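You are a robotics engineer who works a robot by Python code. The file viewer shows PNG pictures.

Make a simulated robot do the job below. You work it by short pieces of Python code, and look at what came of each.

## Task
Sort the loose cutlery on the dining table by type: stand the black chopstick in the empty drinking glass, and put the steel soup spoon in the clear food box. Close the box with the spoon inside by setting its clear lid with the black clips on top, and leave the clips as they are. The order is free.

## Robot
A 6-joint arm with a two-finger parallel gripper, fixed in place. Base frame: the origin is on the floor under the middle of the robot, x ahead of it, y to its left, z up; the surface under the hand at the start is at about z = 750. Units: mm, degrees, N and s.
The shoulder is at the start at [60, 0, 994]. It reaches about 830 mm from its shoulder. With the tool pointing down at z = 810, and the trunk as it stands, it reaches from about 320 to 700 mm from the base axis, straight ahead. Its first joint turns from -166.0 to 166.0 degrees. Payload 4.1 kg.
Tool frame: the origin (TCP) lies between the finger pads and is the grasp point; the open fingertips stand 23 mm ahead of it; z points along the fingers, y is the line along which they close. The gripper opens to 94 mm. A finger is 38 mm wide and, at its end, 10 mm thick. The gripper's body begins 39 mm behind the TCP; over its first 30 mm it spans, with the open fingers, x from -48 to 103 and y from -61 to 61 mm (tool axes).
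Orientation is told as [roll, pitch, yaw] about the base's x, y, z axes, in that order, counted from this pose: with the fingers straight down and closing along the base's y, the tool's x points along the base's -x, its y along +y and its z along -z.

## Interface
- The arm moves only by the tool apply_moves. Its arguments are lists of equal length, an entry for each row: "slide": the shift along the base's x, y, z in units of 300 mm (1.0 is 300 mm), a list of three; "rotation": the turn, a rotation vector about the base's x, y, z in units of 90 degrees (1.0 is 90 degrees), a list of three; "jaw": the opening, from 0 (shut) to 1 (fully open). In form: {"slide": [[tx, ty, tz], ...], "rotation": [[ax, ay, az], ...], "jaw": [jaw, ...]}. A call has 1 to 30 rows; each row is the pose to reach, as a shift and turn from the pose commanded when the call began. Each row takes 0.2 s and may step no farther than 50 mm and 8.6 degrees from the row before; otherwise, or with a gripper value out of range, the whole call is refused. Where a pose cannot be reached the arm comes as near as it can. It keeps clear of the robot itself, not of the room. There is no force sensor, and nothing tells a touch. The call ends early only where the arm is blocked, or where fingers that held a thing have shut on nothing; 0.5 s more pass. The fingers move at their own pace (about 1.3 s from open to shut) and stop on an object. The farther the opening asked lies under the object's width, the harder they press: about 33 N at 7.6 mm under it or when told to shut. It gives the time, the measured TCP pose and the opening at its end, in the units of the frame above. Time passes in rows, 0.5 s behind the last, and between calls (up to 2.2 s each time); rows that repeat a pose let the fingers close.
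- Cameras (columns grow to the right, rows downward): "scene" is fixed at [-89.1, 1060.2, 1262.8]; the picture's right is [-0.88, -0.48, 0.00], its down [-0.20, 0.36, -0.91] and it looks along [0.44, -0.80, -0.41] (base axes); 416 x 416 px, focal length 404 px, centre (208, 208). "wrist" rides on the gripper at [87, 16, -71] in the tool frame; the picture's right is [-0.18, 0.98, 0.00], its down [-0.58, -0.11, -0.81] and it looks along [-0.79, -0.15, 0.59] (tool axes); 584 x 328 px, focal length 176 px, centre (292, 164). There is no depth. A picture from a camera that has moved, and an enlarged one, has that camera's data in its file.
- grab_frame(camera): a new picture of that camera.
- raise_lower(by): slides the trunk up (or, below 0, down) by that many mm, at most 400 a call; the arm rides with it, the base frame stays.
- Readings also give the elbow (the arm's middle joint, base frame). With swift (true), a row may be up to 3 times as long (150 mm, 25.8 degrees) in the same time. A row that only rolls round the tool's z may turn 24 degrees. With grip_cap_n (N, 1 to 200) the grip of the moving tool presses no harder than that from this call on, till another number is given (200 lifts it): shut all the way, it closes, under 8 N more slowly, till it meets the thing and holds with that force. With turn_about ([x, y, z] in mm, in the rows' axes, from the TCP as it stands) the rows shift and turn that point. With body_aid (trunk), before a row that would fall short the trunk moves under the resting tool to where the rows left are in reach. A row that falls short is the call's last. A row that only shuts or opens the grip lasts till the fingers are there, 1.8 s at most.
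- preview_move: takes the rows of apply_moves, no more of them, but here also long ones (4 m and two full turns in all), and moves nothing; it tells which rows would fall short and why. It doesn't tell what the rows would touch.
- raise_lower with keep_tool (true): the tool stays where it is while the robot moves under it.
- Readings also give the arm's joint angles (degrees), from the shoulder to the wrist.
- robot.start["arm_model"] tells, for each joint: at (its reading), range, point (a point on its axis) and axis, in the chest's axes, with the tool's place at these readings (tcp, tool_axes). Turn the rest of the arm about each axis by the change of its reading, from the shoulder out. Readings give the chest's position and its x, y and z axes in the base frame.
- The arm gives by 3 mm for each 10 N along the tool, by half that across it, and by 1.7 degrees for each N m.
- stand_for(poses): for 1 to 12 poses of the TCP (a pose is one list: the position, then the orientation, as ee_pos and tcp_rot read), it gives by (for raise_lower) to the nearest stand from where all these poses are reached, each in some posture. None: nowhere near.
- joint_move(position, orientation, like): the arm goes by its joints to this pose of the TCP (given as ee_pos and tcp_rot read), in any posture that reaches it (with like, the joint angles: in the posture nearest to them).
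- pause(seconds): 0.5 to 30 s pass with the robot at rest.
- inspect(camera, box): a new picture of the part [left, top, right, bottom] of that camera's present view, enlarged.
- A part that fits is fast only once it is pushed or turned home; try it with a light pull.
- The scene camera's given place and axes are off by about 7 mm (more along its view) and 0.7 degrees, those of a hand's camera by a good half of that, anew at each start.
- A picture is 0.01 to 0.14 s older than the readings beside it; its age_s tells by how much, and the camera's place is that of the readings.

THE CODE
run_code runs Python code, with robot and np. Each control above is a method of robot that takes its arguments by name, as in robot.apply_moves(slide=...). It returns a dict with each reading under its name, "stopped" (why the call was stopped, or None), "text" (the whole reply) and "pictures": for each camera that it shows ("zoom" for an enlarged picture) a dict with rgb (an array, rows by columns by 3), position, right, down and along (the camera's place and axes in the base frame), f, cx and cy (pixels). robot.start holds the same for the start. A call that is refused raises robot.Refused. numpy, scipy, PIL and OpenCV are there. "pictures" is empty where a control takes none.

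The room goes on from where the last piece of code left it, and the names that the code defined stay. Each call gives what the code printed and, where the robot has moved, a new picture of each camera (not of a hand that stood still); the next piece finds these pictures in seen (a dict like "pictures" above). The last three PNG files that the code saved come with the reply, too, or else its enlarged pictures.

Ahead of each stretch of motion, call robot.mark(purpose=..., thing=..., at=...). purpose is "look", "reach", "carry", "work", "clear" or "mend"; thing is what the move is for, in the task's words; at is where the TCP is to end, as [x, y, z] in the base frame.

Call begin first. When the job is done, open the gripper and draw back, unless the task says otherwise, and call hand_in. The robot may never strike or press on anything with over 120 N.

Request:
begin()

```text
The code runs in /workdir/runs/start0.
time_s: 0.0
ee_pos: [353.7, 243.2, 1058.4]
tcp_rot: [0.0, 0.0, 0.1]
opening: 93.9
joint angles: [-39.6, 2.6, 0.0, 105.4, 0.0, 72.0, 39.6]
elbow: [98.8, 32.9, 1308.0]
trunk travel left (down, up): [-424.0, 166.0]
chest position: [-0.1, -1.1, 994.0]
chest axes: [[1.0, 0.0004, 0.0], [-0.0004, 1.0, -0.0001], [0.0, 0.0001, 1.0]]
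at 0 s; pictures: scene, wrist
```

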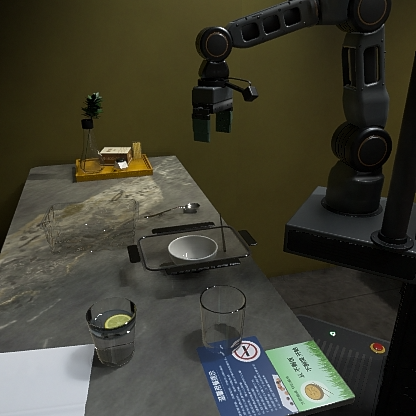

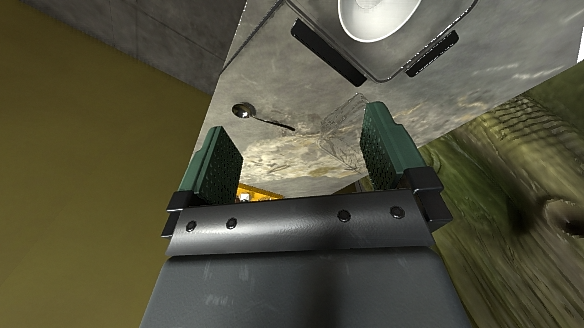

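```python
from PIL import Image
print(robot.start.keys())
print(robot.start['text'])
print(robot.start['arm_model'])
for k,p in robot.start['pictures'].items():
    print(k,{a:b for a,b in p.items() if a!='rgb'})
r=robot.inspect(camera='scene',box=[20,170,160,290])
print(r['text']); print({a:b for a,b in r['pictures']['zoom'].items() if a!='rgb'}, r['pictures']['zoom']['rgb'].shape)
z1=r['pictures']['zoom']
z2=robot.inspect(camera='scene',box=[120,180,270,300])['pictures']['zoom']
z3=robot.inspect(camera='scene',box=[70,250,290,416])['pictures']['zoom']
```

```text
dict_keys(['stopped', 'text', 'time_s', 'ee_pos', 'tcp_rot', 'opening', 'joint angles', 'elbow', 'trunk travel left (down, up)', 'chest position', 'chest axes', 'pictures', 'arm_model'])
time_s: 0.0
ee_pos: [353.7, 243.2, 1058.4]
tcp_rot: [0.0, 0.0, 0.1]
opening: 93.9
joint angles: [-39.6, 2.6, 0.0, 105.4, 0.0, 72.0, 39.6]
elbow: [98.8, 32.9, 1308.0]
trunk travel left (down, up): [-424.0, 166.0]
chest position: [-0.1, -1.1, 994.0]
chest axes: [[1.0, 0.0004, 0.0], [-0.0004, 1.0, -0.0001], [0.0, 0.0001, 1.0]]
{'at': [-39.63, 2.59, 0.0, 105.43, -0.02, 71.99, 39.64], 'range': [[-164.0, 164.0], [-84.0, 118.0], [0.0, 0.0], [2.0, 147.0], [-164.0, 164.0], [-115.0, 115.0], [-172.0, 172.0]], 'point': [[60.0, -0.1, -160.8], [60.0, -0.1, 0.1], [63.3, 2.6, 93.6], [98.7, 31.9, 310.3], [186.3, 104.5, 311.4], [354.1, 243.4, 240.6], [354.1, 243.4, 170.6]], 'axis': [[0.0, 0.0001, -1.0], [-0.6378, 0.7702, 0.0001], [0.0, 0.0, 0.0], [-0.6378, 0.7702, 0.0001], [0.7324, 0.6066, -0.3092], [-0.6379, 0.7701, -0.0002], [0.0001, -0.0001, -1.0]], 'slides': [False, False, False, False, False, False, False], 'tcp': [354.1, 243.4, 63.6], 'tool_axes': [[-1.0, 0.0, -0.0001], [0.0, 1.0, -0.0001], [0.0001, -0.0001, -1.0]]}
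scene {'position': array([ -89.1, 1060.2, 1262.8]), 'right': array([-0.875 , -0.4841,  0.    ]), 'down': array([-0.1976,  0.3572, -0.9129]), 'along': array([ 0.442 , -0.7988, -0.4082]), 'f': 403.5, 'cx': 208.0, 'cy': 208.0, 'age_s': 0.104}
wrist {'position': array([ 266.6,  259.8, 1130. ]), 'right': array([ 0.1848,  0.9828, -0.0011]), 'down': array([ 0.5798, -0.1081,  0.8075]), 'along': array([ 0.7936, -0.1499, -0.5897]), 'f': 175.8, 'cx': 292.0, 'cy': 164.0, 'age_s': 0.026}
2.97 times; it has an f, cx and cy of its own
{'position': array([ -89.1, 1060.2, 1262.8]), 'right': array([-0.875 , -0.4841,  0.    ]), 'down': array([-0.1976,  0.3572, -0.9129]), 'along': array([ 0.442 , -0.7988, -0.4082]), 'f': 1199.0, 'cx': 558.6, 'cy': 142.6, 'age_s': 0.104} (416, 416, 3)
at 0 s; pictures: 002_zoom.png, 003_zoom.png, 004_zoom.png
```

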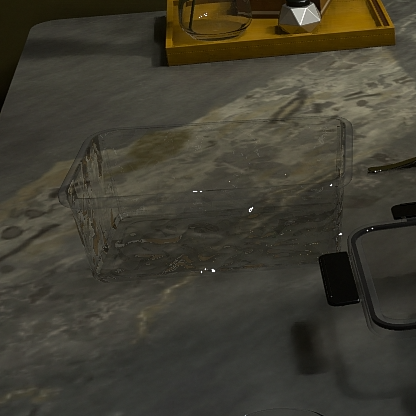

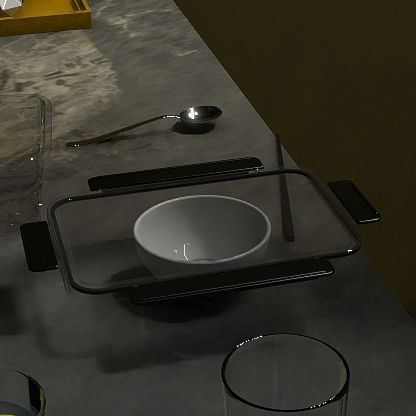

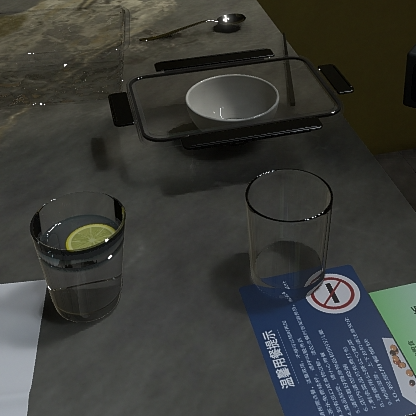

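```python
import cv2
def ray(p,u,v):
    d=np.array(p['along'])+np.array(p['right'])*(u-p['cx'])/p['f']+np.array(p['down'])*(v-p['cy'])/p['f']
    return np.array(p['position'],float),d/np.linalg.norm(d)
def onz(p,u,v,z):
    o,d=ray(p,u,v); return o+d*(z-o[2])/d[2]
def proj(p,X):
    X=np.asarray(X,float)-p['position']
    w=X@p['along']
    return np.stack([p['cx']+p['f']*(X@p['right'])/w,p['cy']+p['f']*(X@p['down'])/w],-1)
def tri(*obs):
    A=np.zeros((3,3));b=np.zeros(3);R=[]
    for p,u,v in obs:
        o,d=ray(p,u,v);M=np.eye(3)-np.outer(d,d);A+=M;b+=M@o;R.append((o,M))
    X=np.linalg.solve(A,b)
    return X,[float(np.linalg.norm(M@(X-o))) for o,M in R]
def show(p,name,scale=2,gamma=0.6,pts=None,lines=None):
    im=(255*(p['rgb']/255.)**gamma).astype(np.uint8)
    im=cv2.resize(im,None,fx=scale,fy=scale,interpolation=cv2.INTER_CUBIC)
    if pts is not None:
        for X in pts:
            u=proj(p,X)*scale; cv2.circle(im,(int(round(u[0])),int(round(u[1]))),3,(255,0,0),1)
    if lines is not None:
        for L in lines:
            u=proj(p,np.array(L))*scale
            cv2.polylines(im,[np.round(u*16).astype(np.int32)],False,(255,0,0),1,cv2.LINE_AA,4)
    Image.fromarray(im).save(name)
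def zoom(cam,box):
    return robot.inspect(camera=cam,box=box)['pictures']['zoom']
np.set_printoptions(precision=1,suppress=True)
S0=robot.start['pictures']['scene'];W0=robot.start['pictures']['wrist']
wa=zoom('wrist',[200,0,380,140]); wb=zoom('wrist',[270,0,490,110]); sa=zoom('scene',[185,190,265,270])
for p in (wa,wb,sa): print(p['rgb'].shape,p['f'],p['cx'],p['cy'])
show(wa,'a.png');show(wb,'b.png');show(sa,'c.png')
```

```text
(328, 584, 3) 411.8 296.7 384.2
(328, 584, 3) 466.6 58.4 435.3
(416, 416, 3) 2098.2 119.6 93.6
at 0 s; pictures: a.png, b.png, c.png
```

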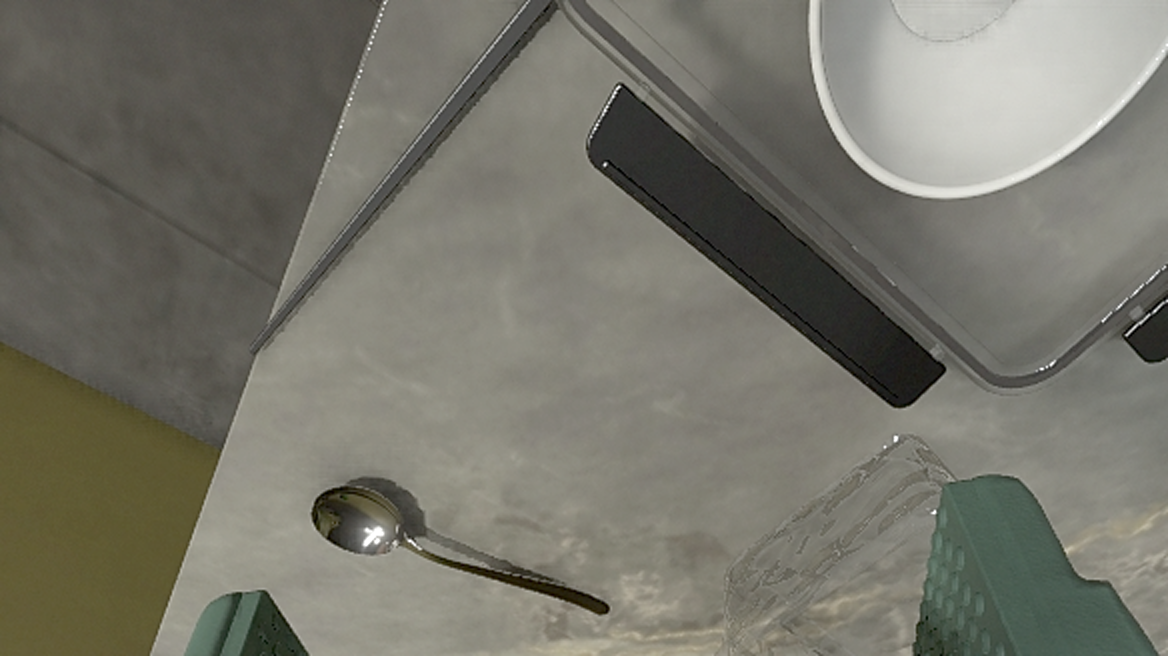

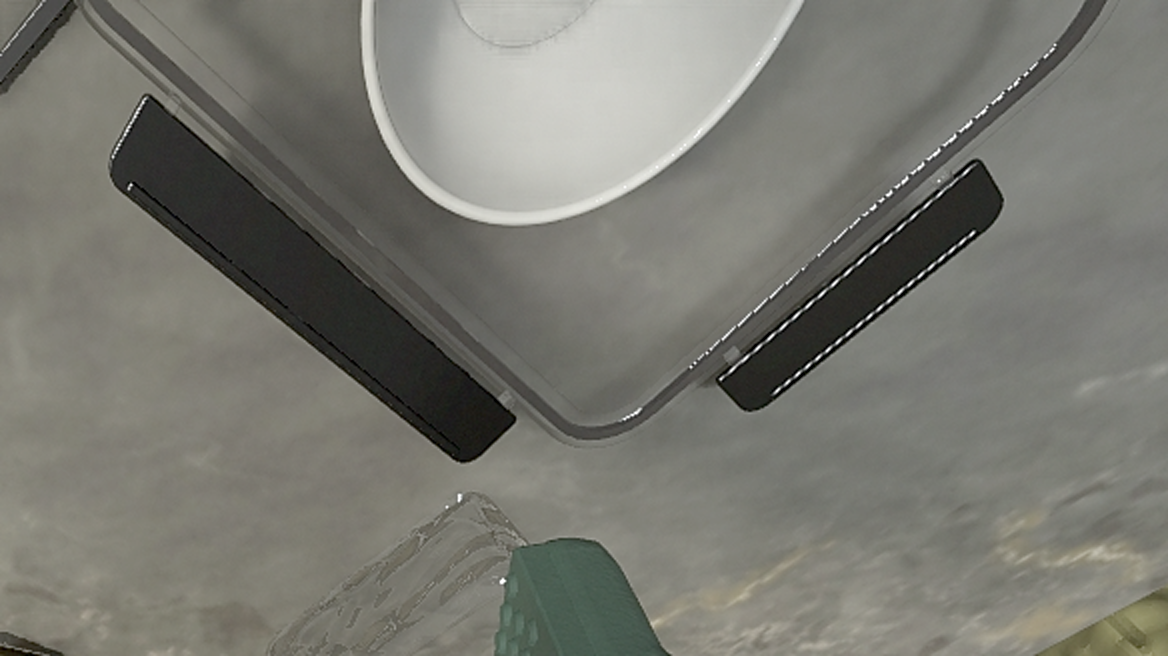

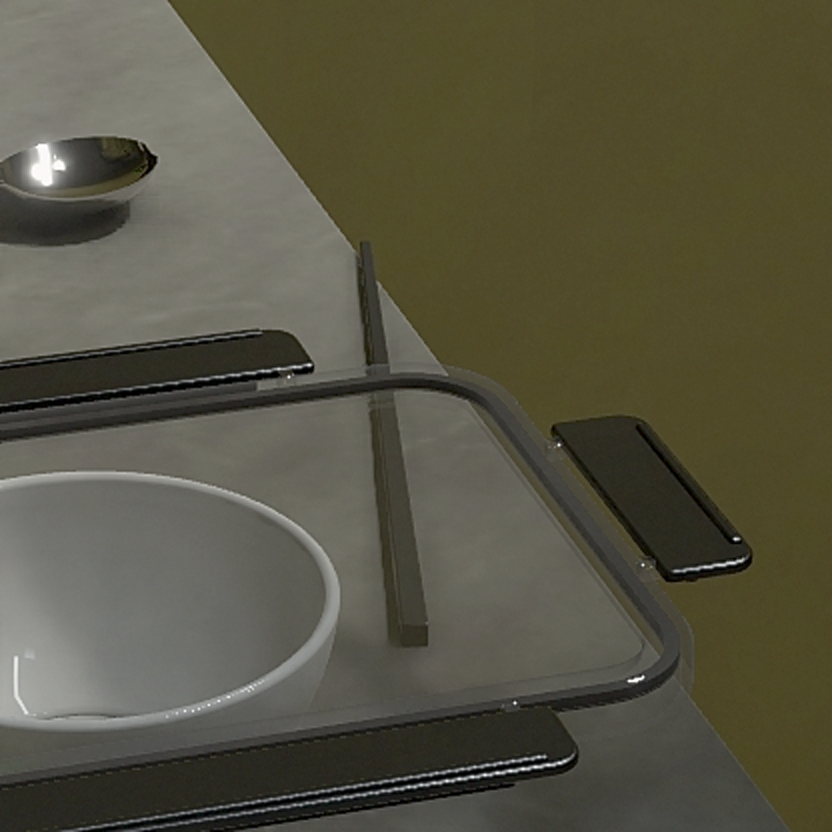

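```python
print('chop tip',tri((wa,127,175.5),(sa,182.5,121.5)), onz(wa,127,175.5,752),onz(sa,182.5,121.5,752))
print('chop thick',onz(sa,207,317.5,754), 'wrist top',onz(wa,269,0,754))
print('spoon bowl',tri((wa,178,260),(z2,201,113)))
print('spoon end',tri((wa,304,304),(z2,67,145)))
print('clip c1',tri((wa,310,41.5),(sa,156.5,185)))
print('clip c2',tri((wa,473,185),(z2,89,190)))
print('short clip c1',tri((wb,358,189.5),(z2,47,222)))
print('short clip c2',tri((wb,490,79.5),(z2,58,267)))
sb=zoom('scene',[35,185,145,265]); sc=zoom('scene',[120,215,200,295]); sd=zoom('scene',[185,275,265,355])
show(sb,'a.png',2.5);show(sc,'b.png');show(sd,'c.png')
```

```text
chop tip (array([424.3,  66.3, 746.2]), [5.099341444372523, 5.099341444372439]) [427.   70.5 752. ] [413.   77.6 752. ]
chop thick [297.8 274.4 754. ] wrist top [333.9 227.6 754. ]
spoon bowl (array([512.5,  81.3, 759.7]), [4.754422822537417, 4.754422822537348])
spoon end (array([607.5, 202.5, 750. ]), [5.287355050708716, 5.2873550507086735])
clip c1 (array([343.6, 250.8, 805. ]), [4.88937782928311, 4.889377829283234])
clip c2 (array([456.2, 364.1, 807.3]), [4.67451037087242, 4.674510370872398])
short clip c1 (array([453.1, 427.6, 807.8]), [5.273663216117995, 5.273663216117892])
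short clip c2 (array([400.6, 481. , 808.2]), [5.11680731502531, 5.116807315025079])
at 0 s; pictures: a.png, b.png, c.png
```

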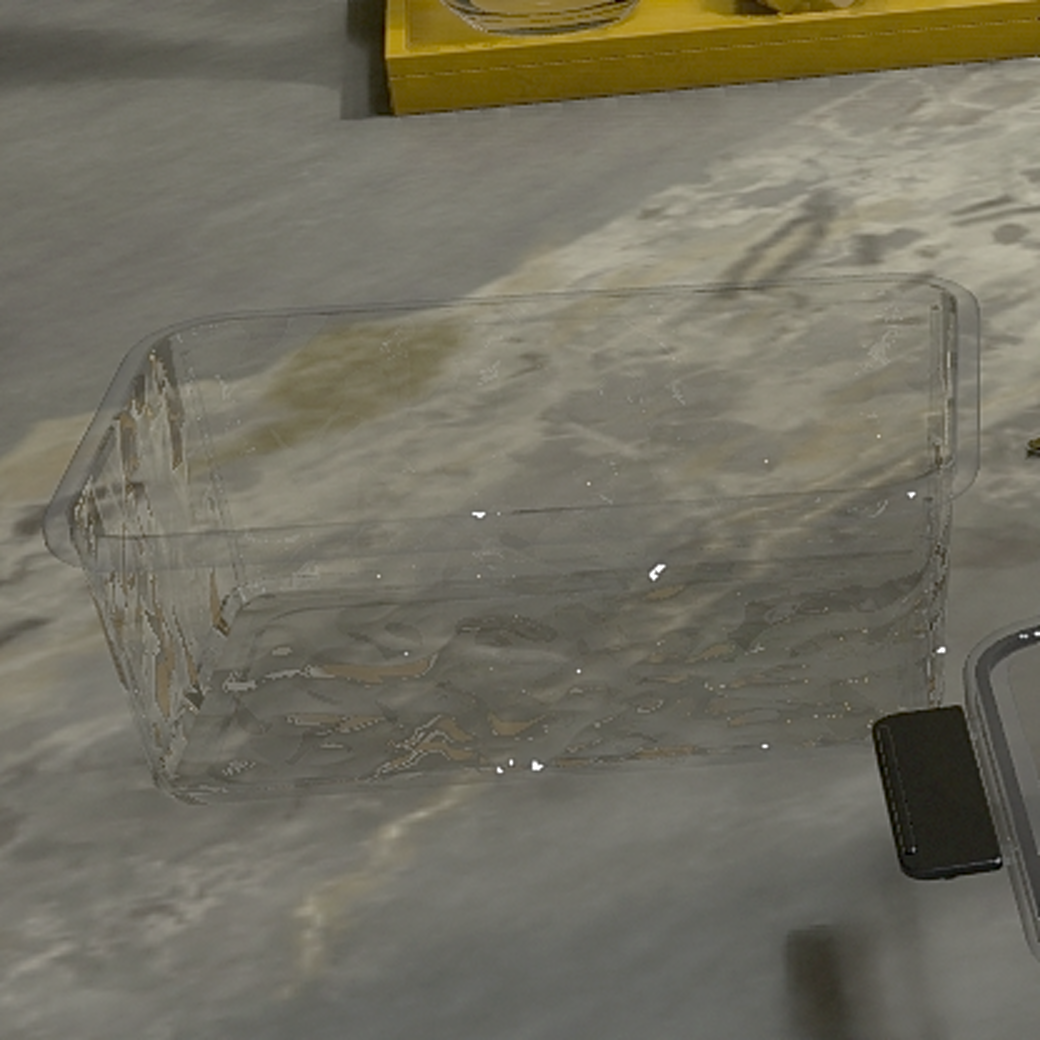

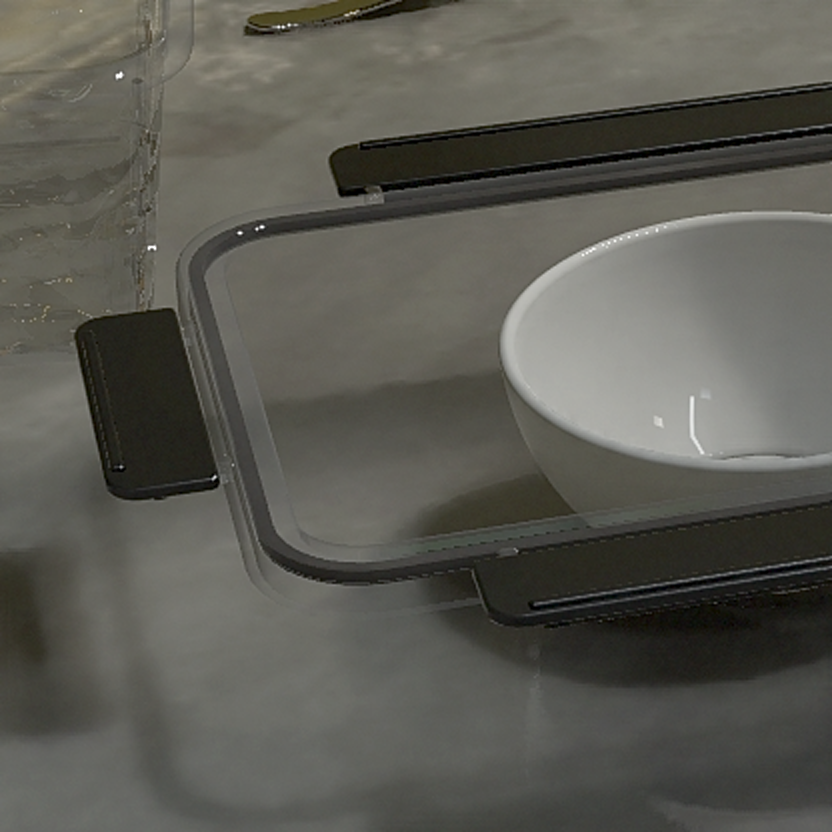

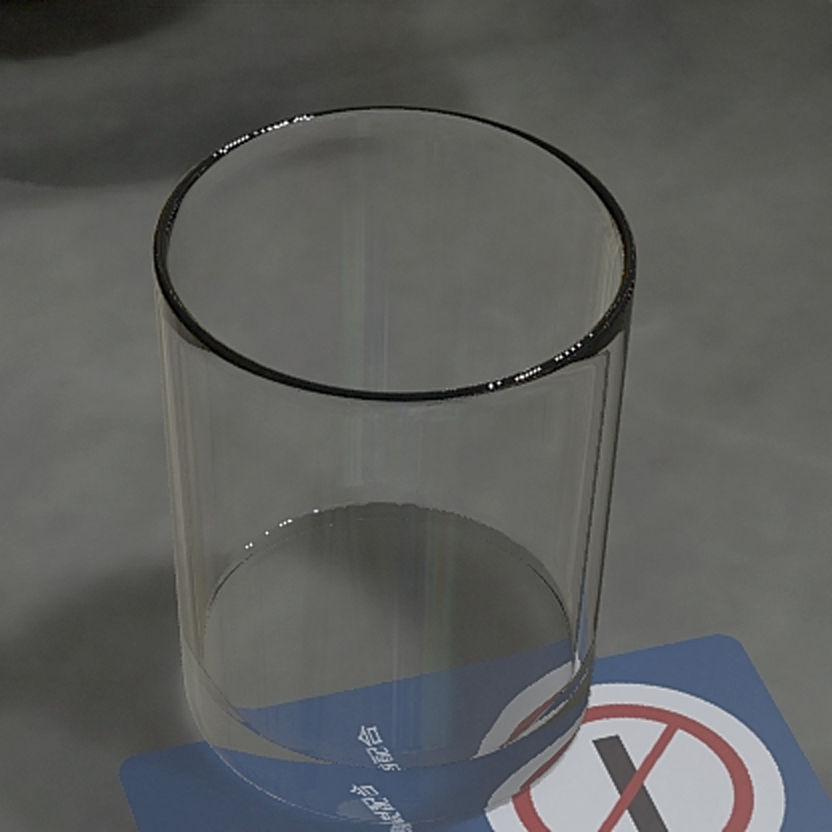

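```python
for z in (820,830,840,850):
    print(z,[onz(sb,u/2.5,v/2.5,z)[:2] for u,v in [(150,322),(978,268),(980,480),(35,545)]])
print('box bottom',[onz(sb,u/2.5,v/2.5,750)[:2] for u,v in [(160,805),(940,735),(235,590)]])
print('table edge',onz(sa,83,0,750),onz(sa,397,415,750),onz(wa,193,0,750),onz(wa,76,327,750))
print('glass base',onz(sd,388/2,825/2,750),onz(sd,182/2,680/2,750),onz(sd,594/2,680/2,750))
for z in (830,840,850,860):
    P=[onz(sd,u/2,v/2,z)[:2] for u,v in [(153,250),(636,260),(390,105),(400,402)]]
    print(z,P,(P[2]+P[3])/2,np.linalg.norm(P[0]-P[1]),np.linalg.norm(P[2]-P[3]))
print('near clip',[onz(sa,u/2,v/2,807) for u,v in [(552,426),(666,574),(640,414),(755,562)]])
g=zoom('scene',[170,50,270,150]); show(g,'a.png',2,0.45)
g2=zoom('scene',[250,150,416,416]); show(g2,'b.png',2,0.45)
show(W0,'c.png',2,0.7)
```

```text
820 [array([781.1, 379.6]), array([595.8, 230.6]), array([504.7, 346.7]), array([693. , 494.5])]
830 [array([761.5, 394.9]), array([580.3, 249.3]), array([491.3, 362.8]), array([675.4, 507.3])]
840 [array([741.8, 410.3]), array([564.8, 268.1]), array([477.9, 378.9]), array([657.7, 520.1])]
850 [array([722.2, 425.7]), array([549.4, 286.8]), array([464.5, 395.1]), array([640. , 532.8])]
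box bottom [array([665.2, 492.7]), array([510.2, 365. ]), array([742.3, 396.9])]
table edge [561.3 -65.  750. ] [187.9 304.1 750. ] [324.9 175.9 750. ] [599.3 -98.7 750. ]
glass base [146.3 584.  750. ] [192.8 571.1 750. ] [130.6 536.7 750. ]
830 [array([203.6, 561.1]), array([131.5, 524.3]), array([187.8, 504.6]), array([149.4, 576.2])] [168.6 540.4] 80.91883993991667 81.24036627315914
840 [array([196.9, 572.6]), array([126.4, 536.7]), array([181.4, 517.4]), array([143.9, 587.4])] [162.7 552.4] 79.04918097642509 79.36327832784582
850 [array([190.1, 584.2]), array([121.3, 549.1]), array([175. , 530.3]), array([138.4, 598.6])] [156.7 564.4] 77.17952201293355 77.48619038253261
860 [array([183.3, 595.7]), array([116.2, 561.5]), array([168.6, 543.1]), array([132.9, 609.7])] [150.8 576.4] 75.30986304944193 75.6091024372194
near clip [array([273. , 253.3, 807. ]), array([220.8, 305.6, 807. ]), array([257.3, 237.6, 807. ]), array([205.7, 291.1, 807. ])]
at 0 s; pictures: a.png, b.png, c.png
```

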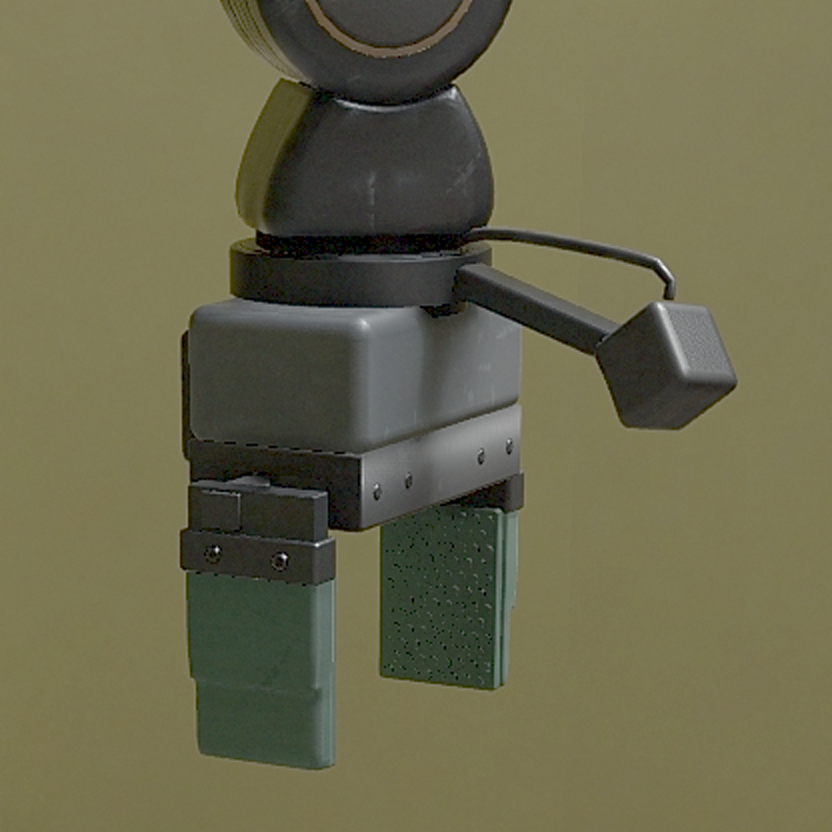

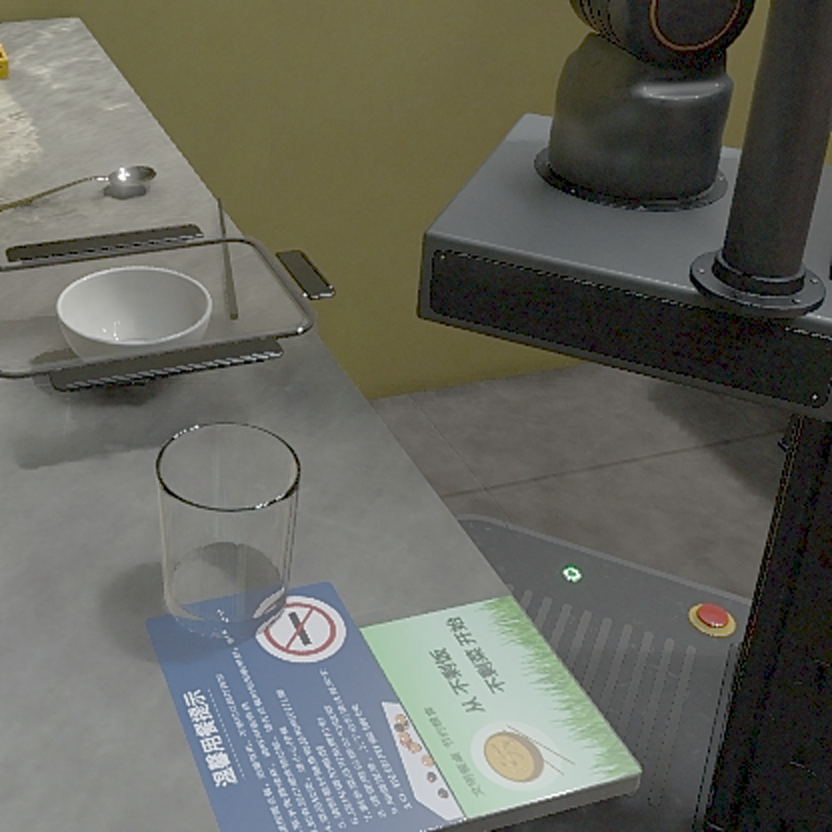

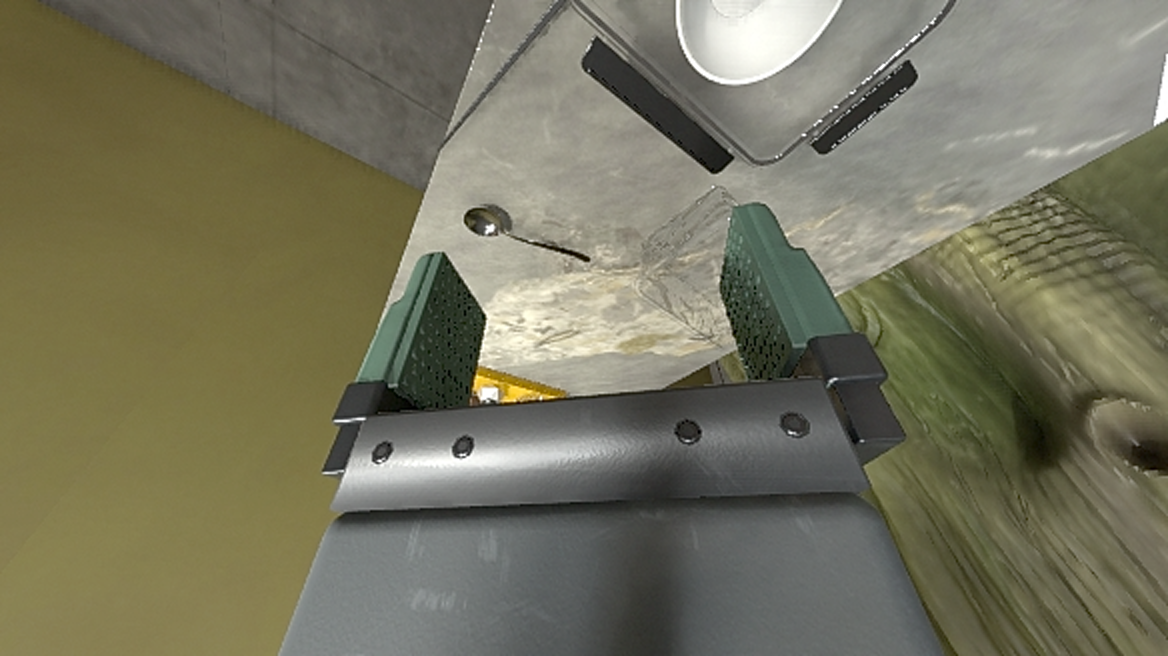

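```python
from scipy.spatial.transform import Rotation as Rot
from scipy.optimize import least_squares
AM=robot.start['arm_model']
R0=np.diag([-1.,1,-1])
def Rof(rpy): return Rot.from_euler('xyz',rpy,degrees=True).as_matrix()@R0
def rpyof(R): return Rot.from_matrix(R@R0.T).as_euler('xyz',degrees=True)
def fk(q,chest_z=994.,pts=False):
    T=np.eye(4);P=[]
    for i in range(7):
        a=np.array(AM['axis'][i]);p=np.array(AM['point'][i])
        P.append((T@np.r_[p,1])[:3]+[0,0,chest_z])
        if np.linalg.norm(a)<.5: continue
        Ri=Rot.from_rotvec(a/np.linalg.norm(a)*np.radians(q[i]-AM['at'][i])).as_matrix()
        Ti=np.eye(4);Ti[:3,:3]=Ri;Ti[:3,3]=p-Ri@p;T=T@Ti
    pos=(T@np.r_[AM['tcp'],1])[:3]+[0,0,chest_z];R=T[:3,:3]@np.array(AM['tool_axes']).T
    return (pos,R,P) if pts else (pos,R)
IDX=[0,1,3,4,5,6]
def ik(pos,R,q0,chest_z=994.):
    lo=np.array(AM['range'])[IDX,0];hi=np.array(AM['range'])[IDX,1]
    def f(x):
        q=np.zeros(7);q[IDX]=x;p,Rr=fk(q,chest_z)
        return np.r_[p-pos,200*Rot.from_matrix(Rr@R.T).as_rotvec()]
    s=least_squares(f,np.clip(np.array(q0,float)[IDX],lo+.01,hi-.01),bounds=(lo,hi))
    q=np.zeros(7);q[IDX]=s.x
    return q,float(np.linalg.norm(s.fun))
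q0=AM['at']
for t in (0,-5,-10,-15):
    print(t,ik(np.array([612,368,780]),Rof([0,t,38]),q0))
print(Rof([0,-10,38]))
se=zoom('scene',[138,180,208,240]); show(se,'a.png',2.5,0.6)
wc=zoom('wrist',[215,85,315,145]); show(wc,'b.png',2,0.7)
wd=zoom('wrist',[290,85,400,185]); show(wd,'c.png',2,1)
```

```text
0 (array([-33.7,  86.6,   0. ,  12.8,  -0. ,  79. ,  -4.3]), 8.573159872387652)
-5 (array([-33.6,  80.2,   0. ,  25.3,   0.4,  69.5,  -4.5]), 2.6564978855820757e-13)
-10 (array([-33.5,  72.6,   0. ,  40.5,   0.9,  57. ,  -4.9]), 2.264816363507878e-13)
-15 (array([-33.4,  68.1,   0. ,  49.8,   1.6,  47.1,  -5.6]), 2.306742773397296e-13)
[[-0.8 -0.6  0.1]
 [-0.6  0.8  0.1]
 [-0.2  0.  -1. ]]
at 0 s; pictures: a.png, b.png, c.png
```

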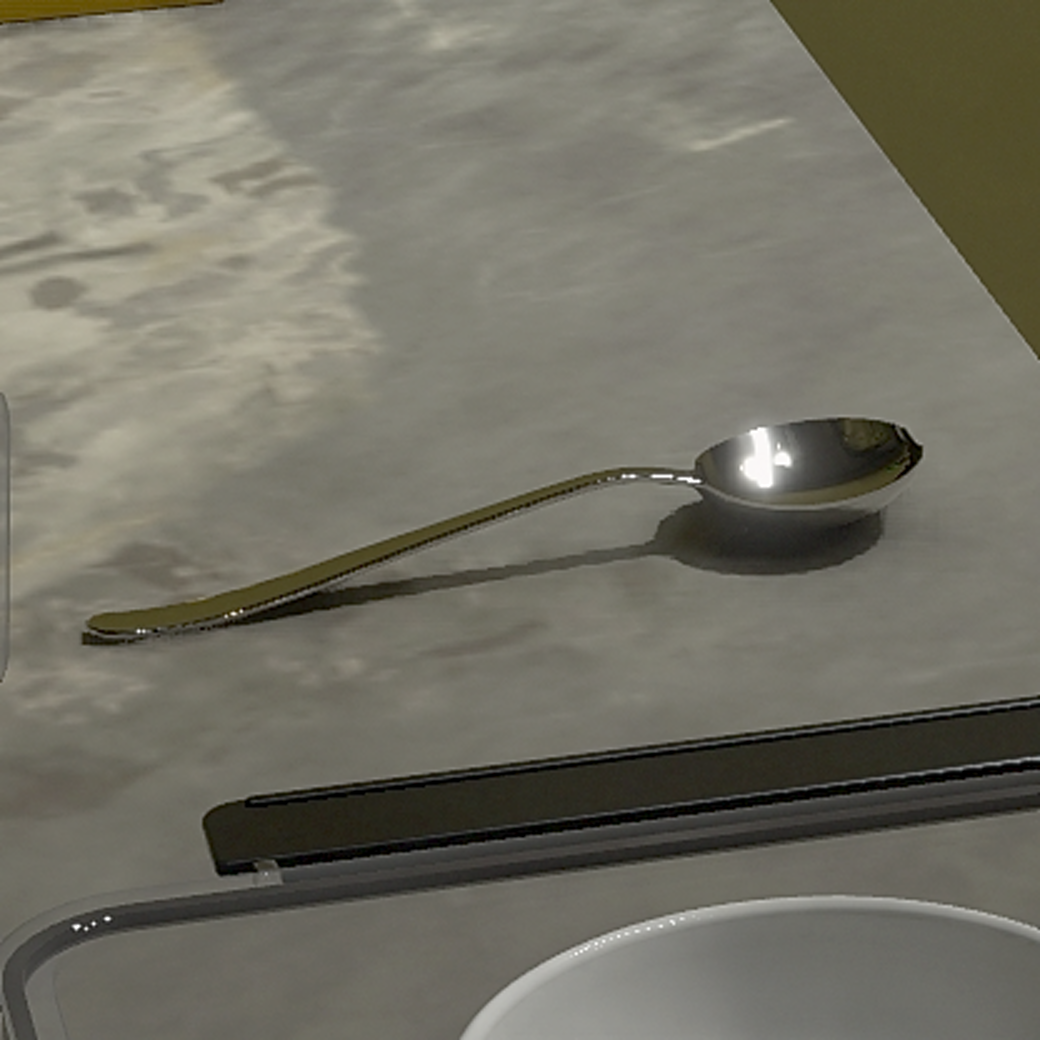

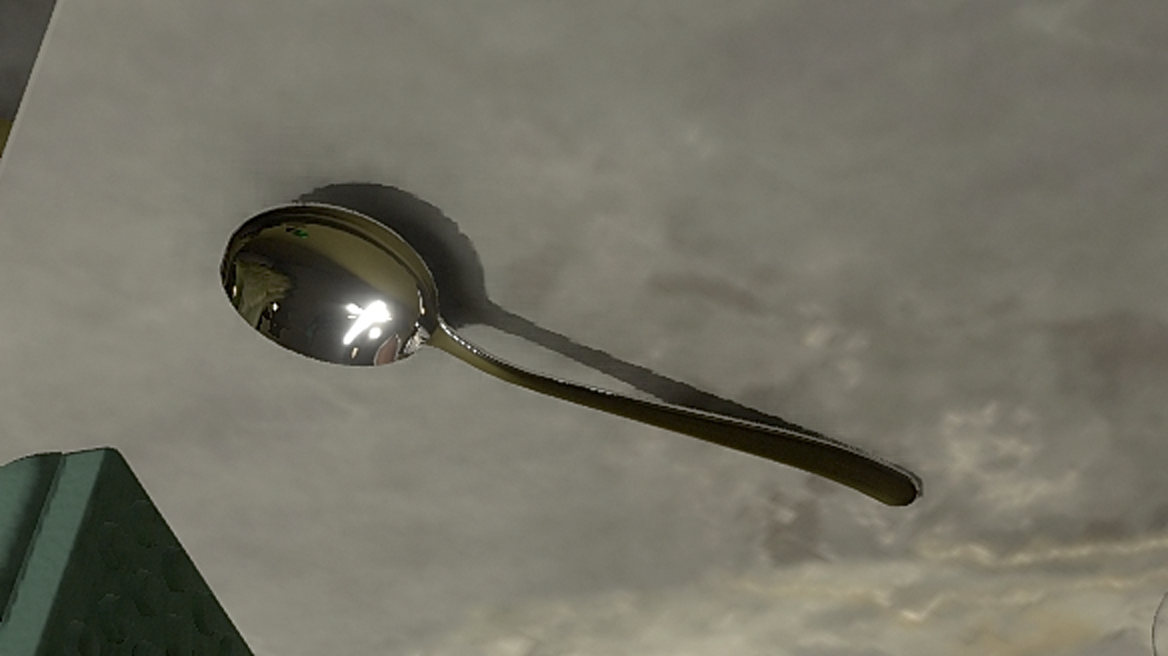

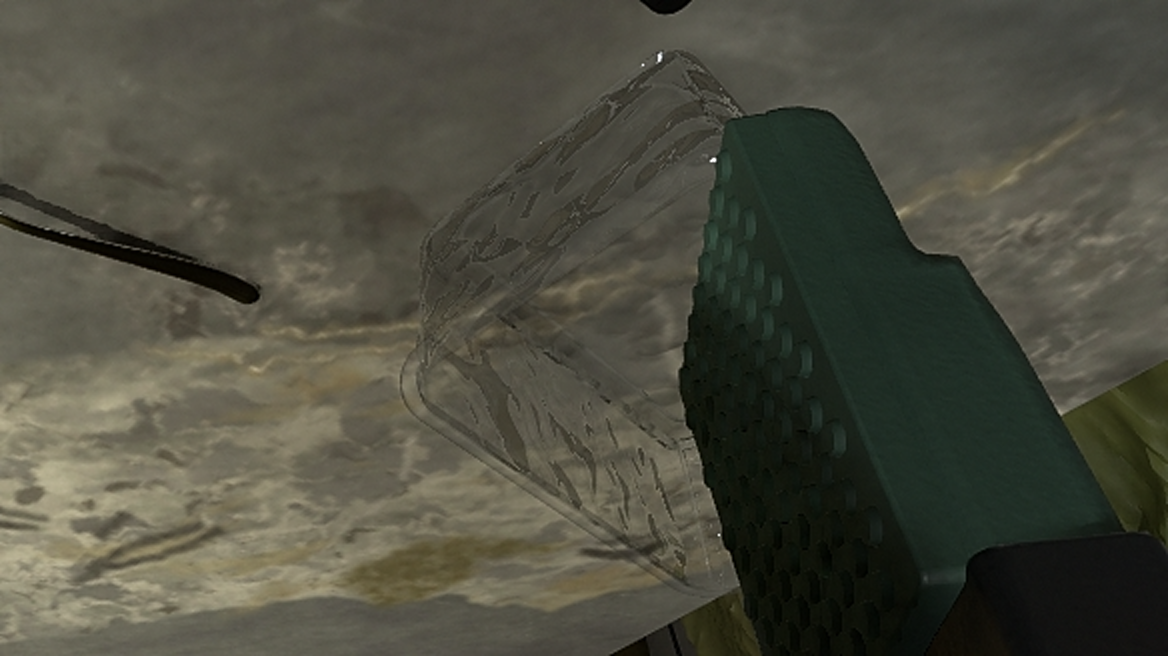

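```python
bc=onz(wc,330/2,285/2,764); he=onz(wc,912/2,495/2,753); nk=onz(wc,497/2,368/2,768)
print(bc,nk,he,np.degrees(np.arctan2(*(he-bc)[1::-1])))
CMD={'p':np.array(robot.start['ee_pos'],float),'R':Rof(robot.start['tcp_rot']),'j':1.0}
def plan(wps,vmax=40.,wmax=7.,blend=0.5,nmin=3,n=None):
    """wps: list of (pos,R,jaw). Smooth, corner-rounded path; returns absolute rows."""
    P=[CMD['p']]+[np.array(w[0],float) for w in wps];RR=[CMD['R']]+[w[1] for w in wps];J=[CMD['j']]+[w[2] for w in wps]
    def mix(a,b,t): return (a[0]+(b[0]-a[0])*t,Rot.from_rotvec(Rot.from_matrix(b[1]@a[1].T).as_rotvec()*t).as_matrix()@a[1],a[2]+(b[2]-a[2])*t)
    K=list(zip(P,RR,J));D=[K[0]];cur=K[0]
    bl=blend if isinstance(blend,(list,tuple)) else [blend]*len(K)
    for i in range(1,len(K)):
        if i<len(K)-1:
            b=bl[i-1]; b=b if isinstance(b,(list,tuple)) else (b,b)
            a=mix(K[i],K[i-1],b[0]);c=mix(K[i],K[i+1],b[1])
            D+=[mix(cur,a,t) for t in np.linspace(0,1,30)[1:]]
            D+=[mix(mix(a,K[i],t),mix(K[i],c,t),t) for t in np.linspace(0,1,40)[1:]];cur=c
        else: D+=[mix(cur,K[i],t) for t in np.linspace(0,1,30)[1:]]
    s=np.r_[0,np.cumsum([max(np.linalg.norm(b[0]-a[0])/vmax,np.degrees(Rot.from_matrix(b[1]@a[1].T).magnitude())/wmax,1e-6) for a,b in zip(D,D[1:])])]
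    if n is None: n=max(nmin,int(np.ceil(s[-1]))+2)
    v=np.minimum(np.minimum(np.arange(1,n+1),np.arange(n,0,-1))/3.,1)
    tt=np.cumsum(v)/v.sum()*s[-1];rows=[]
    for t in tt:
        k=min(np.searchsorted(s,t,side='right')-1,len(D)-2);rows.append(mix(D[k],D[k+1],(t-s[k])/(s[k+1]-s[k])))
    return rows
def args(rows):
    return dict(slide=[((r[0]-CMD['p'])/300).tolist() for r in rows],rotation=[(Rot.from_matrix(r[1]@CMD['R'].T).as_rotvec(degrees=True)/90).tolist() for r in rows],jaw=[float(np.clip(r[2],0,1)) for r in rows])
def prev(rows): print(len(rows),'rows:',robot.preview_move(**args(rows))['text'])
LAST=robot.start
def go(rows,**kw):
    global LAST
    r=robot.apply_moves(**args(rows),**kw);LAST=r
    CMD.update(p=rows[-1][0].copy(),R=rows[-1][1].copy(),j=rows[-1][2])
    print(r['text']);print('stopped',r['stopped'],'cmd',CMD['p'],rpyof(CMD['R']))
    return r
d=(he-bc);d[2]=0;d/=np.linalg.norm(d)
G=bc+d*52;G[2]=779
Rs=Rof([0,-10,np.degrees(np.arctan2(d[1],d[0]))])
G-=d*3
pre=G-Rs[:,2]*75
rows=plan([(G-Rs[:,2]*170,Rs,0.4),(pre,Rs,0.4)],blend=[(0.6,0.9)])
prev(rows);print(G,pre)
robot.mark(purpose='reach',thing='steel soup spoon',at=G.round(0).tolist())
r=go(rows)
```

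```text
[515.5  84.8 764. ] [542.1 115.8 768. ] [613.6 202.9 753. ] 50.28372866196328
11 rows: every row is in reach
[546.8 122.4 779. ] [538.5 112.4 852.9]
time_s: 2.7
ee_pos: [540.1, 113.6, 853.4]
tcp_rot: [0.2, -9.7, 50.2]
opening: 38.2
joint angles: [-11.0, 33.3, 0.0, 100.8, 10.1, 38.8, -46.7]
elbow: [257.7, 36.4, 1236.7]
joints allow a turn about the tool's z of: [220.0, -120.0]
trunk travel left (down, up): [-424.0, 166.0]
chest position: [-0.2, -1.1, 994.0]
chest axes: [[1.0, 0.0, 0.0001], [0.0, 1.0, -0.0001], [-0.0001, 0.0001, 1.0]]
stopped None cmd [538.5 112.4 852.9] [  0.  -10.   50.3]
at 3 s; pictures: scene, wrist
```

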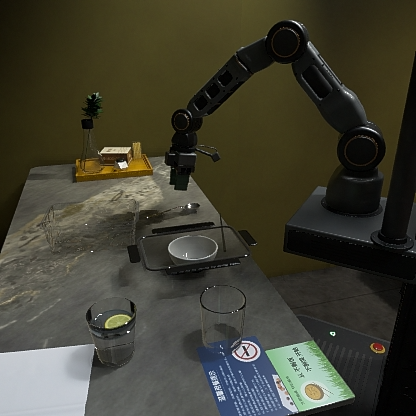

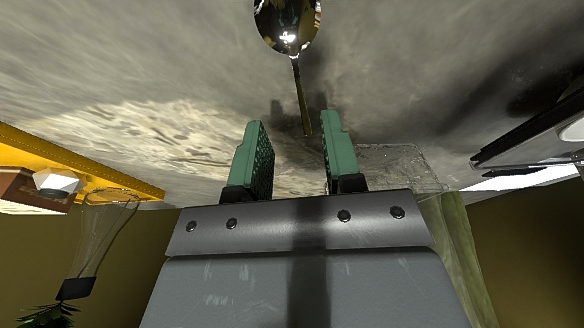

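```python
W1=seen['wrist'];S1=seen['scene'];L1=LAST
print({a:b for a,b in W1.items() if a!='rgb'})
w1a=zoom('wrist',[160,0,430,152]); w1b=zoom('wrist',[330,110,510,211]); s1a=zoom('scene',[140,145,220,225])
show(w1a,'a.png',2,0.7);show(w1b,'b.png',2,0.8);show(s1a,'c.png',2.5,0.5)
r=robot.grab_frame(camera='wrist');print(r.keys(),r['text'])
```

```text
{'position': array([463.6,  46.4, 908.1]), 'right': array([-0.6,  0.8,  0. ]), 'down': array([0.4, 0.3, 0.9]), 'along': array([ 0.7,  0.6, -0.4]), 'f': 175.8, 'cx': 292.0, 'cy': 164.0, 'age_s': 0.025}
dict_keys(['stopped', 'text', 'taken', 'pictures']) taken
at 3 s; pictures: a.png, b.png, c.png
```

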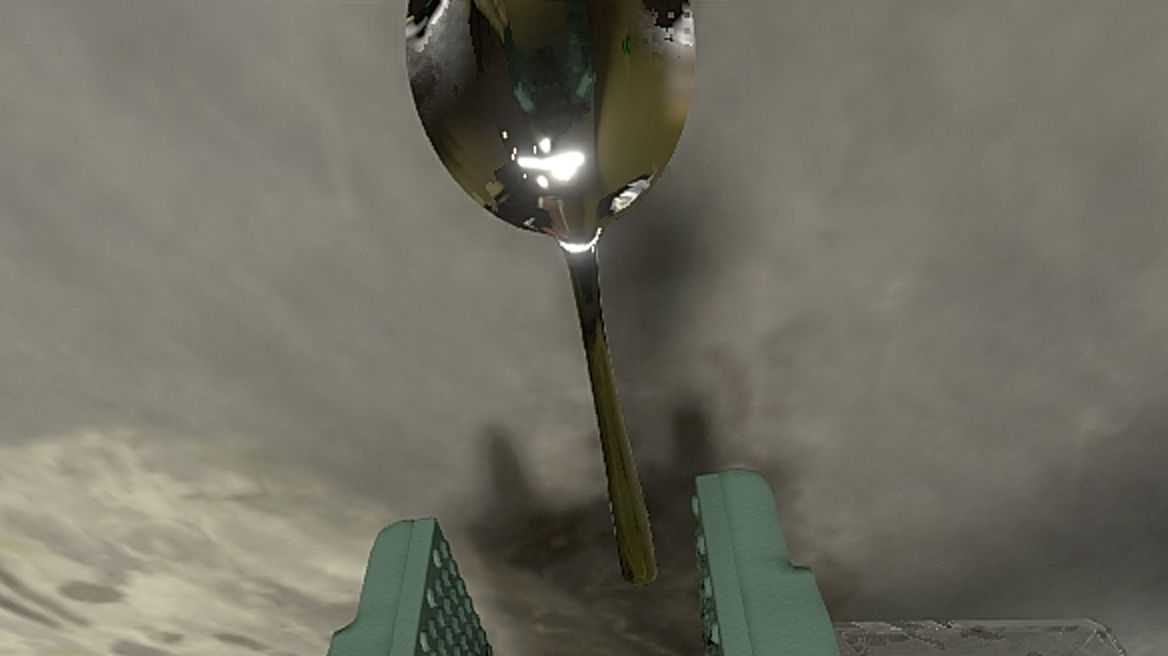

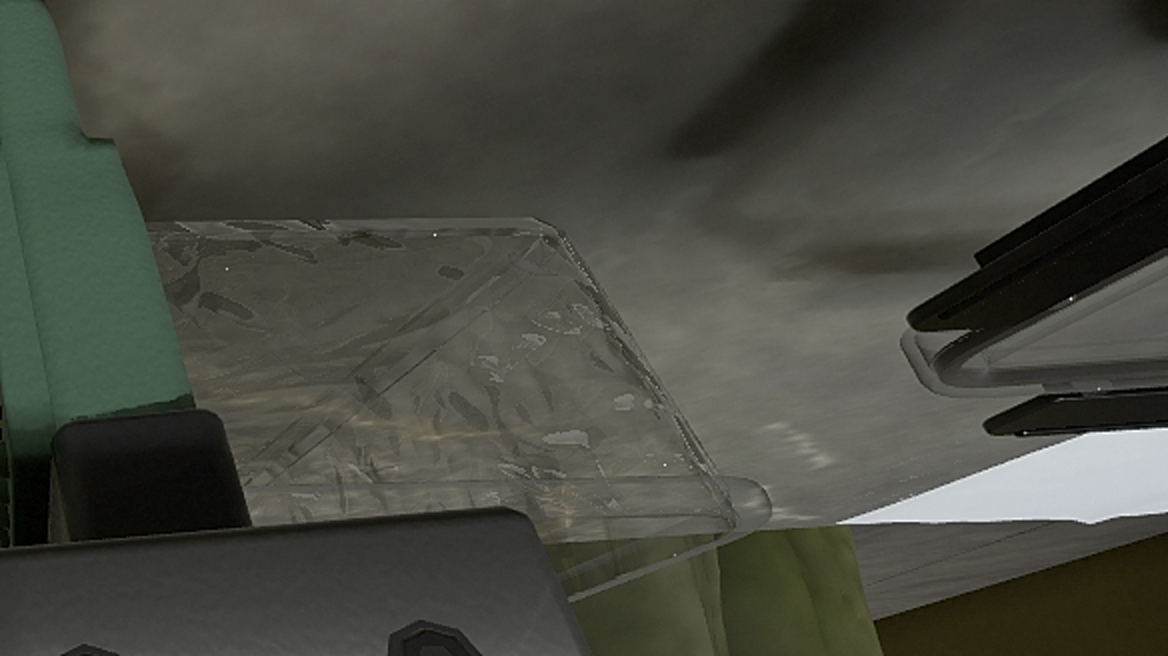

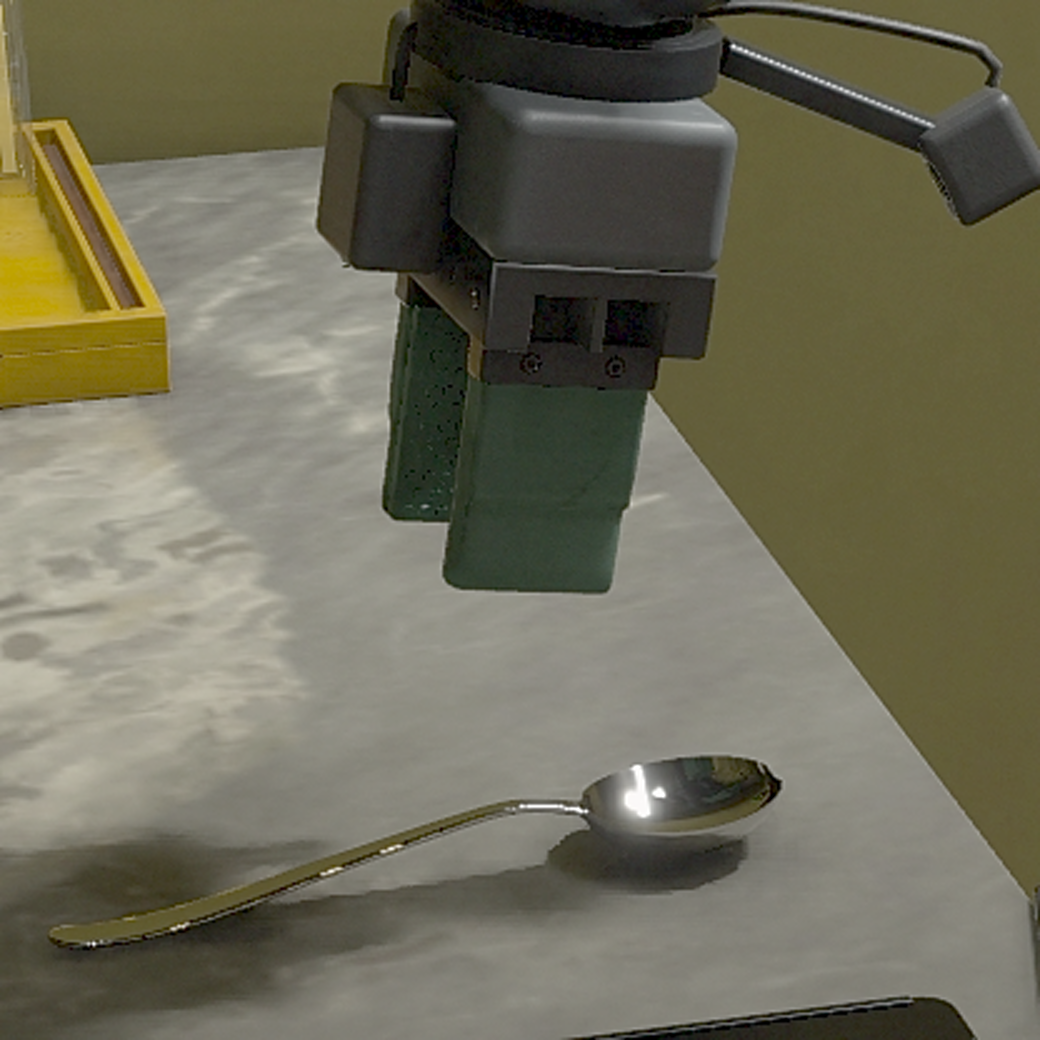

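```python
def pose(r): return np.array(r['ee_pos'],float),Rof(r['tcp_rot'])
P0=pose(robot.start);P1=pose(L1)
for p in (W0,wa,wb,wc,wd): p['T']=P0
for p in (W1,w1a,w1b): p['T']=P1
def tw(T,x): return T[0]+T[1]@np.array(x,float)
CAL=np.zeros(12)
def cam(p,c=None):
    c=CAL if c is None else c
    q=dict(p)
    if 'T' in p:
        R=p['T'][1];dp=R@c[:3];dR=Rot.from_rotvec(R@c[3:6],degrees=True).as_matrix()
    else: dp=c[6:9];dR=Rot.from_rotvec(c[9:12],degrees=True).as_matrix()
    q['position']=p['position']+dp
    for k in('right','down','along'): q[k]=dR@p[k]
    return q
# known points: (picture, u, v, world point, sigma mm)
KN=[(w1a,433/2,517/2,tw(P1,[19,-19.4,23]),.5),(w1a,697/2,476/2,tw(P1,[19,19.4,23]),.5),
    (wc,113/2,448/2,tw(P0,[19,-47.3,23]),.5),(wd,727/2,121/2,tw(P0,[19,47.3,23]),.5),
    (s1a,445/2.5,588/2.5,tw(P1,[-19,29,23]),1),(s1a,611/2.5,592/2.5,tw(P1,[19,29,23]),1),
    (g,198/2,755/2,tw(P0,[-19,57,23]),1),(g,335/2,767/2,tw(P0,[19,47,23]),1),(g,380/2,677/2,tw(P0,[-19,-47,23]),1),(g,496/2,690/2,tw(P0,[19,-47,23]),1)]
for p,u,v,X,s in KN:
    o,dd=ray(p,u,v);print(proj(p,X),(round(u,1),round(v,1)),(X-o)-dd*((X-o)@dd))
FT={'ctip':[(wa,127,175.5),(sa,182.5,121.5)],
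 'send':[(wc,913/2,500/2),(w1a,640/2,584/2),(se,86/2.5,622/2.5)],
 'sneck':[(wc,436/2,333/2),(w1a,578/2,240/2),(se,697/2.5,474/2.5)],
 'L1':[(wb,147/2,94/2),(sa,156.5,183.5)],
 'L2':[(wb,516/2,420/2),(sc,340/2,192/2)],
 'F1':[(wb,717/2,379/2),(sc,173/2,309/2)],
 'F2':[(wb,979/2,159/2),(sc,218/2,480/2)]}
def bundle():
    global CAL,PT
    names=list(FT);X0=[tri(*FT[n])[0] for n in names]
    def res(p,u,v,X,c):
        q=cam(p,c);o,dd=ray(q,u,v);return (X-o)-dd*((X-o)@dd),np.linalg.norm(X-o)
    def f(x):
        c=x[:12];r=[c/np.array([2.5]*3+[.3]*3+[5]*3+[.5]*3)]
        for p,u,v,X,s in KN: r.append(res(p,u,v,X,c)[0]/s)
        for i,n in enumerate(names):
            for p,u,v in FT[n]:
                e,L=res(p,u,v,x[12+3*i:15+3*i],c);r.append(e/((.4+L*.0015) if 'T' in p else .6))
        return np.concatenate(r)
    s=least_squares(f,np.r_[CAL,np.ravel(X0)]);CAL=s.x[:12]
    sd_=np.sqrt(np.diag(np.linalg.inv(s.jac.T@s.jac)))
    PT={n:s.x[12+3*i:15+3*i] for i,n in enumerate(names)}
    print('cost',s.cost,'CAL',np.round(CAL,2).tolist(),'sd',np.round(sd_[:12],2).tolist())
    for i,n in enumerate(names): print(n,PT[n],sd_[12+3*i:15+3*i],[round(float(np.linalg.norm(res(p,u,v,PT[n],CAL)[0])),1) for p,u,v in FT[n]])
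bundle()
```

```text
[215.2 254. ] (216.5, 258.5) [-0.5 -0.8 -1. ]
[341.7 234.4] (348.5, 238.0) [ 0.9 -1.8 -1. ]
[ 36.4 191.1] (56.5, 224.0) [-3.8 -1.2 -2.1]
[352.9  38.4] (363.5, 60.5) [-3.  -1.6 -2.9]
[170.3 226.7] (178.0, 235.2) [4.4 0.8 4.6]
[234.1 228.5] (244.4, 236.8) [5.8 1.5 4.5]
[ 91.1 369.3] (99.0, 377.5) [4.1 1.2 4.2]
[161.9 373.8] (167.5, 383.5) [3.2 0.3 4.9]
[182.1 330.3] (190.0, 338.5) [4.6 1.2 4.6]
[240.1 337.6] (248.0, 345.0) [4.6 1.1 4. ]
cost 23.708732876542864 CAL [1.25, -1.43, 1.92, -0.0, 0.31, -0.02, 1.96, -2.02, 3.03, -0.04, -0.04, 0.21] sd [0.56, 0.45, 0.67, 0.17, 0.14, 0.17, 2.72, 3.99, 2.55, 0.18, 0.15, 0.17]
ctip [422.2  70.8 752.8] [1.4 2.1 1.7] [0.1, 0.0]
send [609.3 202.4 752.1] [0.8 0.9 0.9] [0.5, 0.7, 0.4]
sneck [526.5 104.4 764.8] [0.7 0.7 0.9] [0.3, 0.1, 0.1]
L1 [343.1 251.2 810.2] [0.9 1.1 1.2] [0.4, 0.2]
L2 [455.3 362.9 809.4] [1.2 1.1 1.3] [0.3, 0.1]
F1 [453.5 427.  809.8] [1.3 1.2 1.4] [0.3, 0.1]
F2 [400.7 479.4 809.8] [1.3 1.4 1.5] [0.4, 0.1]
at 3 s; pictures: none, as the robot has not moved
```

```python
d=PT['send']-PT['sneck'];d[2]=0;d/=np.linalg.norm(d)
Rs=Rof([0,-10,np.degrees(np.arctan2(d[1],d[0]))])
tip=PT['sneck']+d*28;tip[2]=756.5
G=tip-Rs[:,2]*23
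off=np.array(LAST['ee_pos'])-CMD['p'];print(off,G)
robot.mark(purpose='reach',thing='steel soup spoon',at=G.round(0).tolist())
rows=plan([(G-off*0.7,Rs,0.3)],vmax=25)
rows+=[(rows[-1][0],Rs,0.3),(rows[-1][0],Rs,0.0)]
r=go(rows)
```

```text
[1.6 1.2 0.5] [542.  122.7 779.2]
time_s: 5.0
ee_pos: [541.3, 122.3, 779.1]
tcp_rot: [0.1, -10.0, 49.6]
opening: 5.7
joint angles: [-12.0, 42.9, 0.0, 99.8, 12.4, 30.0, -48.0]
elbow: [294.9, 50.3, 1199.1]
joints allow a turn about the tool's z of: [220.0, -120.0]
trunk travel left (down, up): [-424.0, 166.0]
chest position: [-0.1, -1.1, 994.0]
chest axes: [[1.0, 0.0, 0.0], [0.0, 1.0, -0.0001], [0.0, 0.0001, 1.0]]
stopped None cmd [540.9 121.9 778.8] [  0.  -10.   49.8]
at 5 s; pictures: scene, wrist
```

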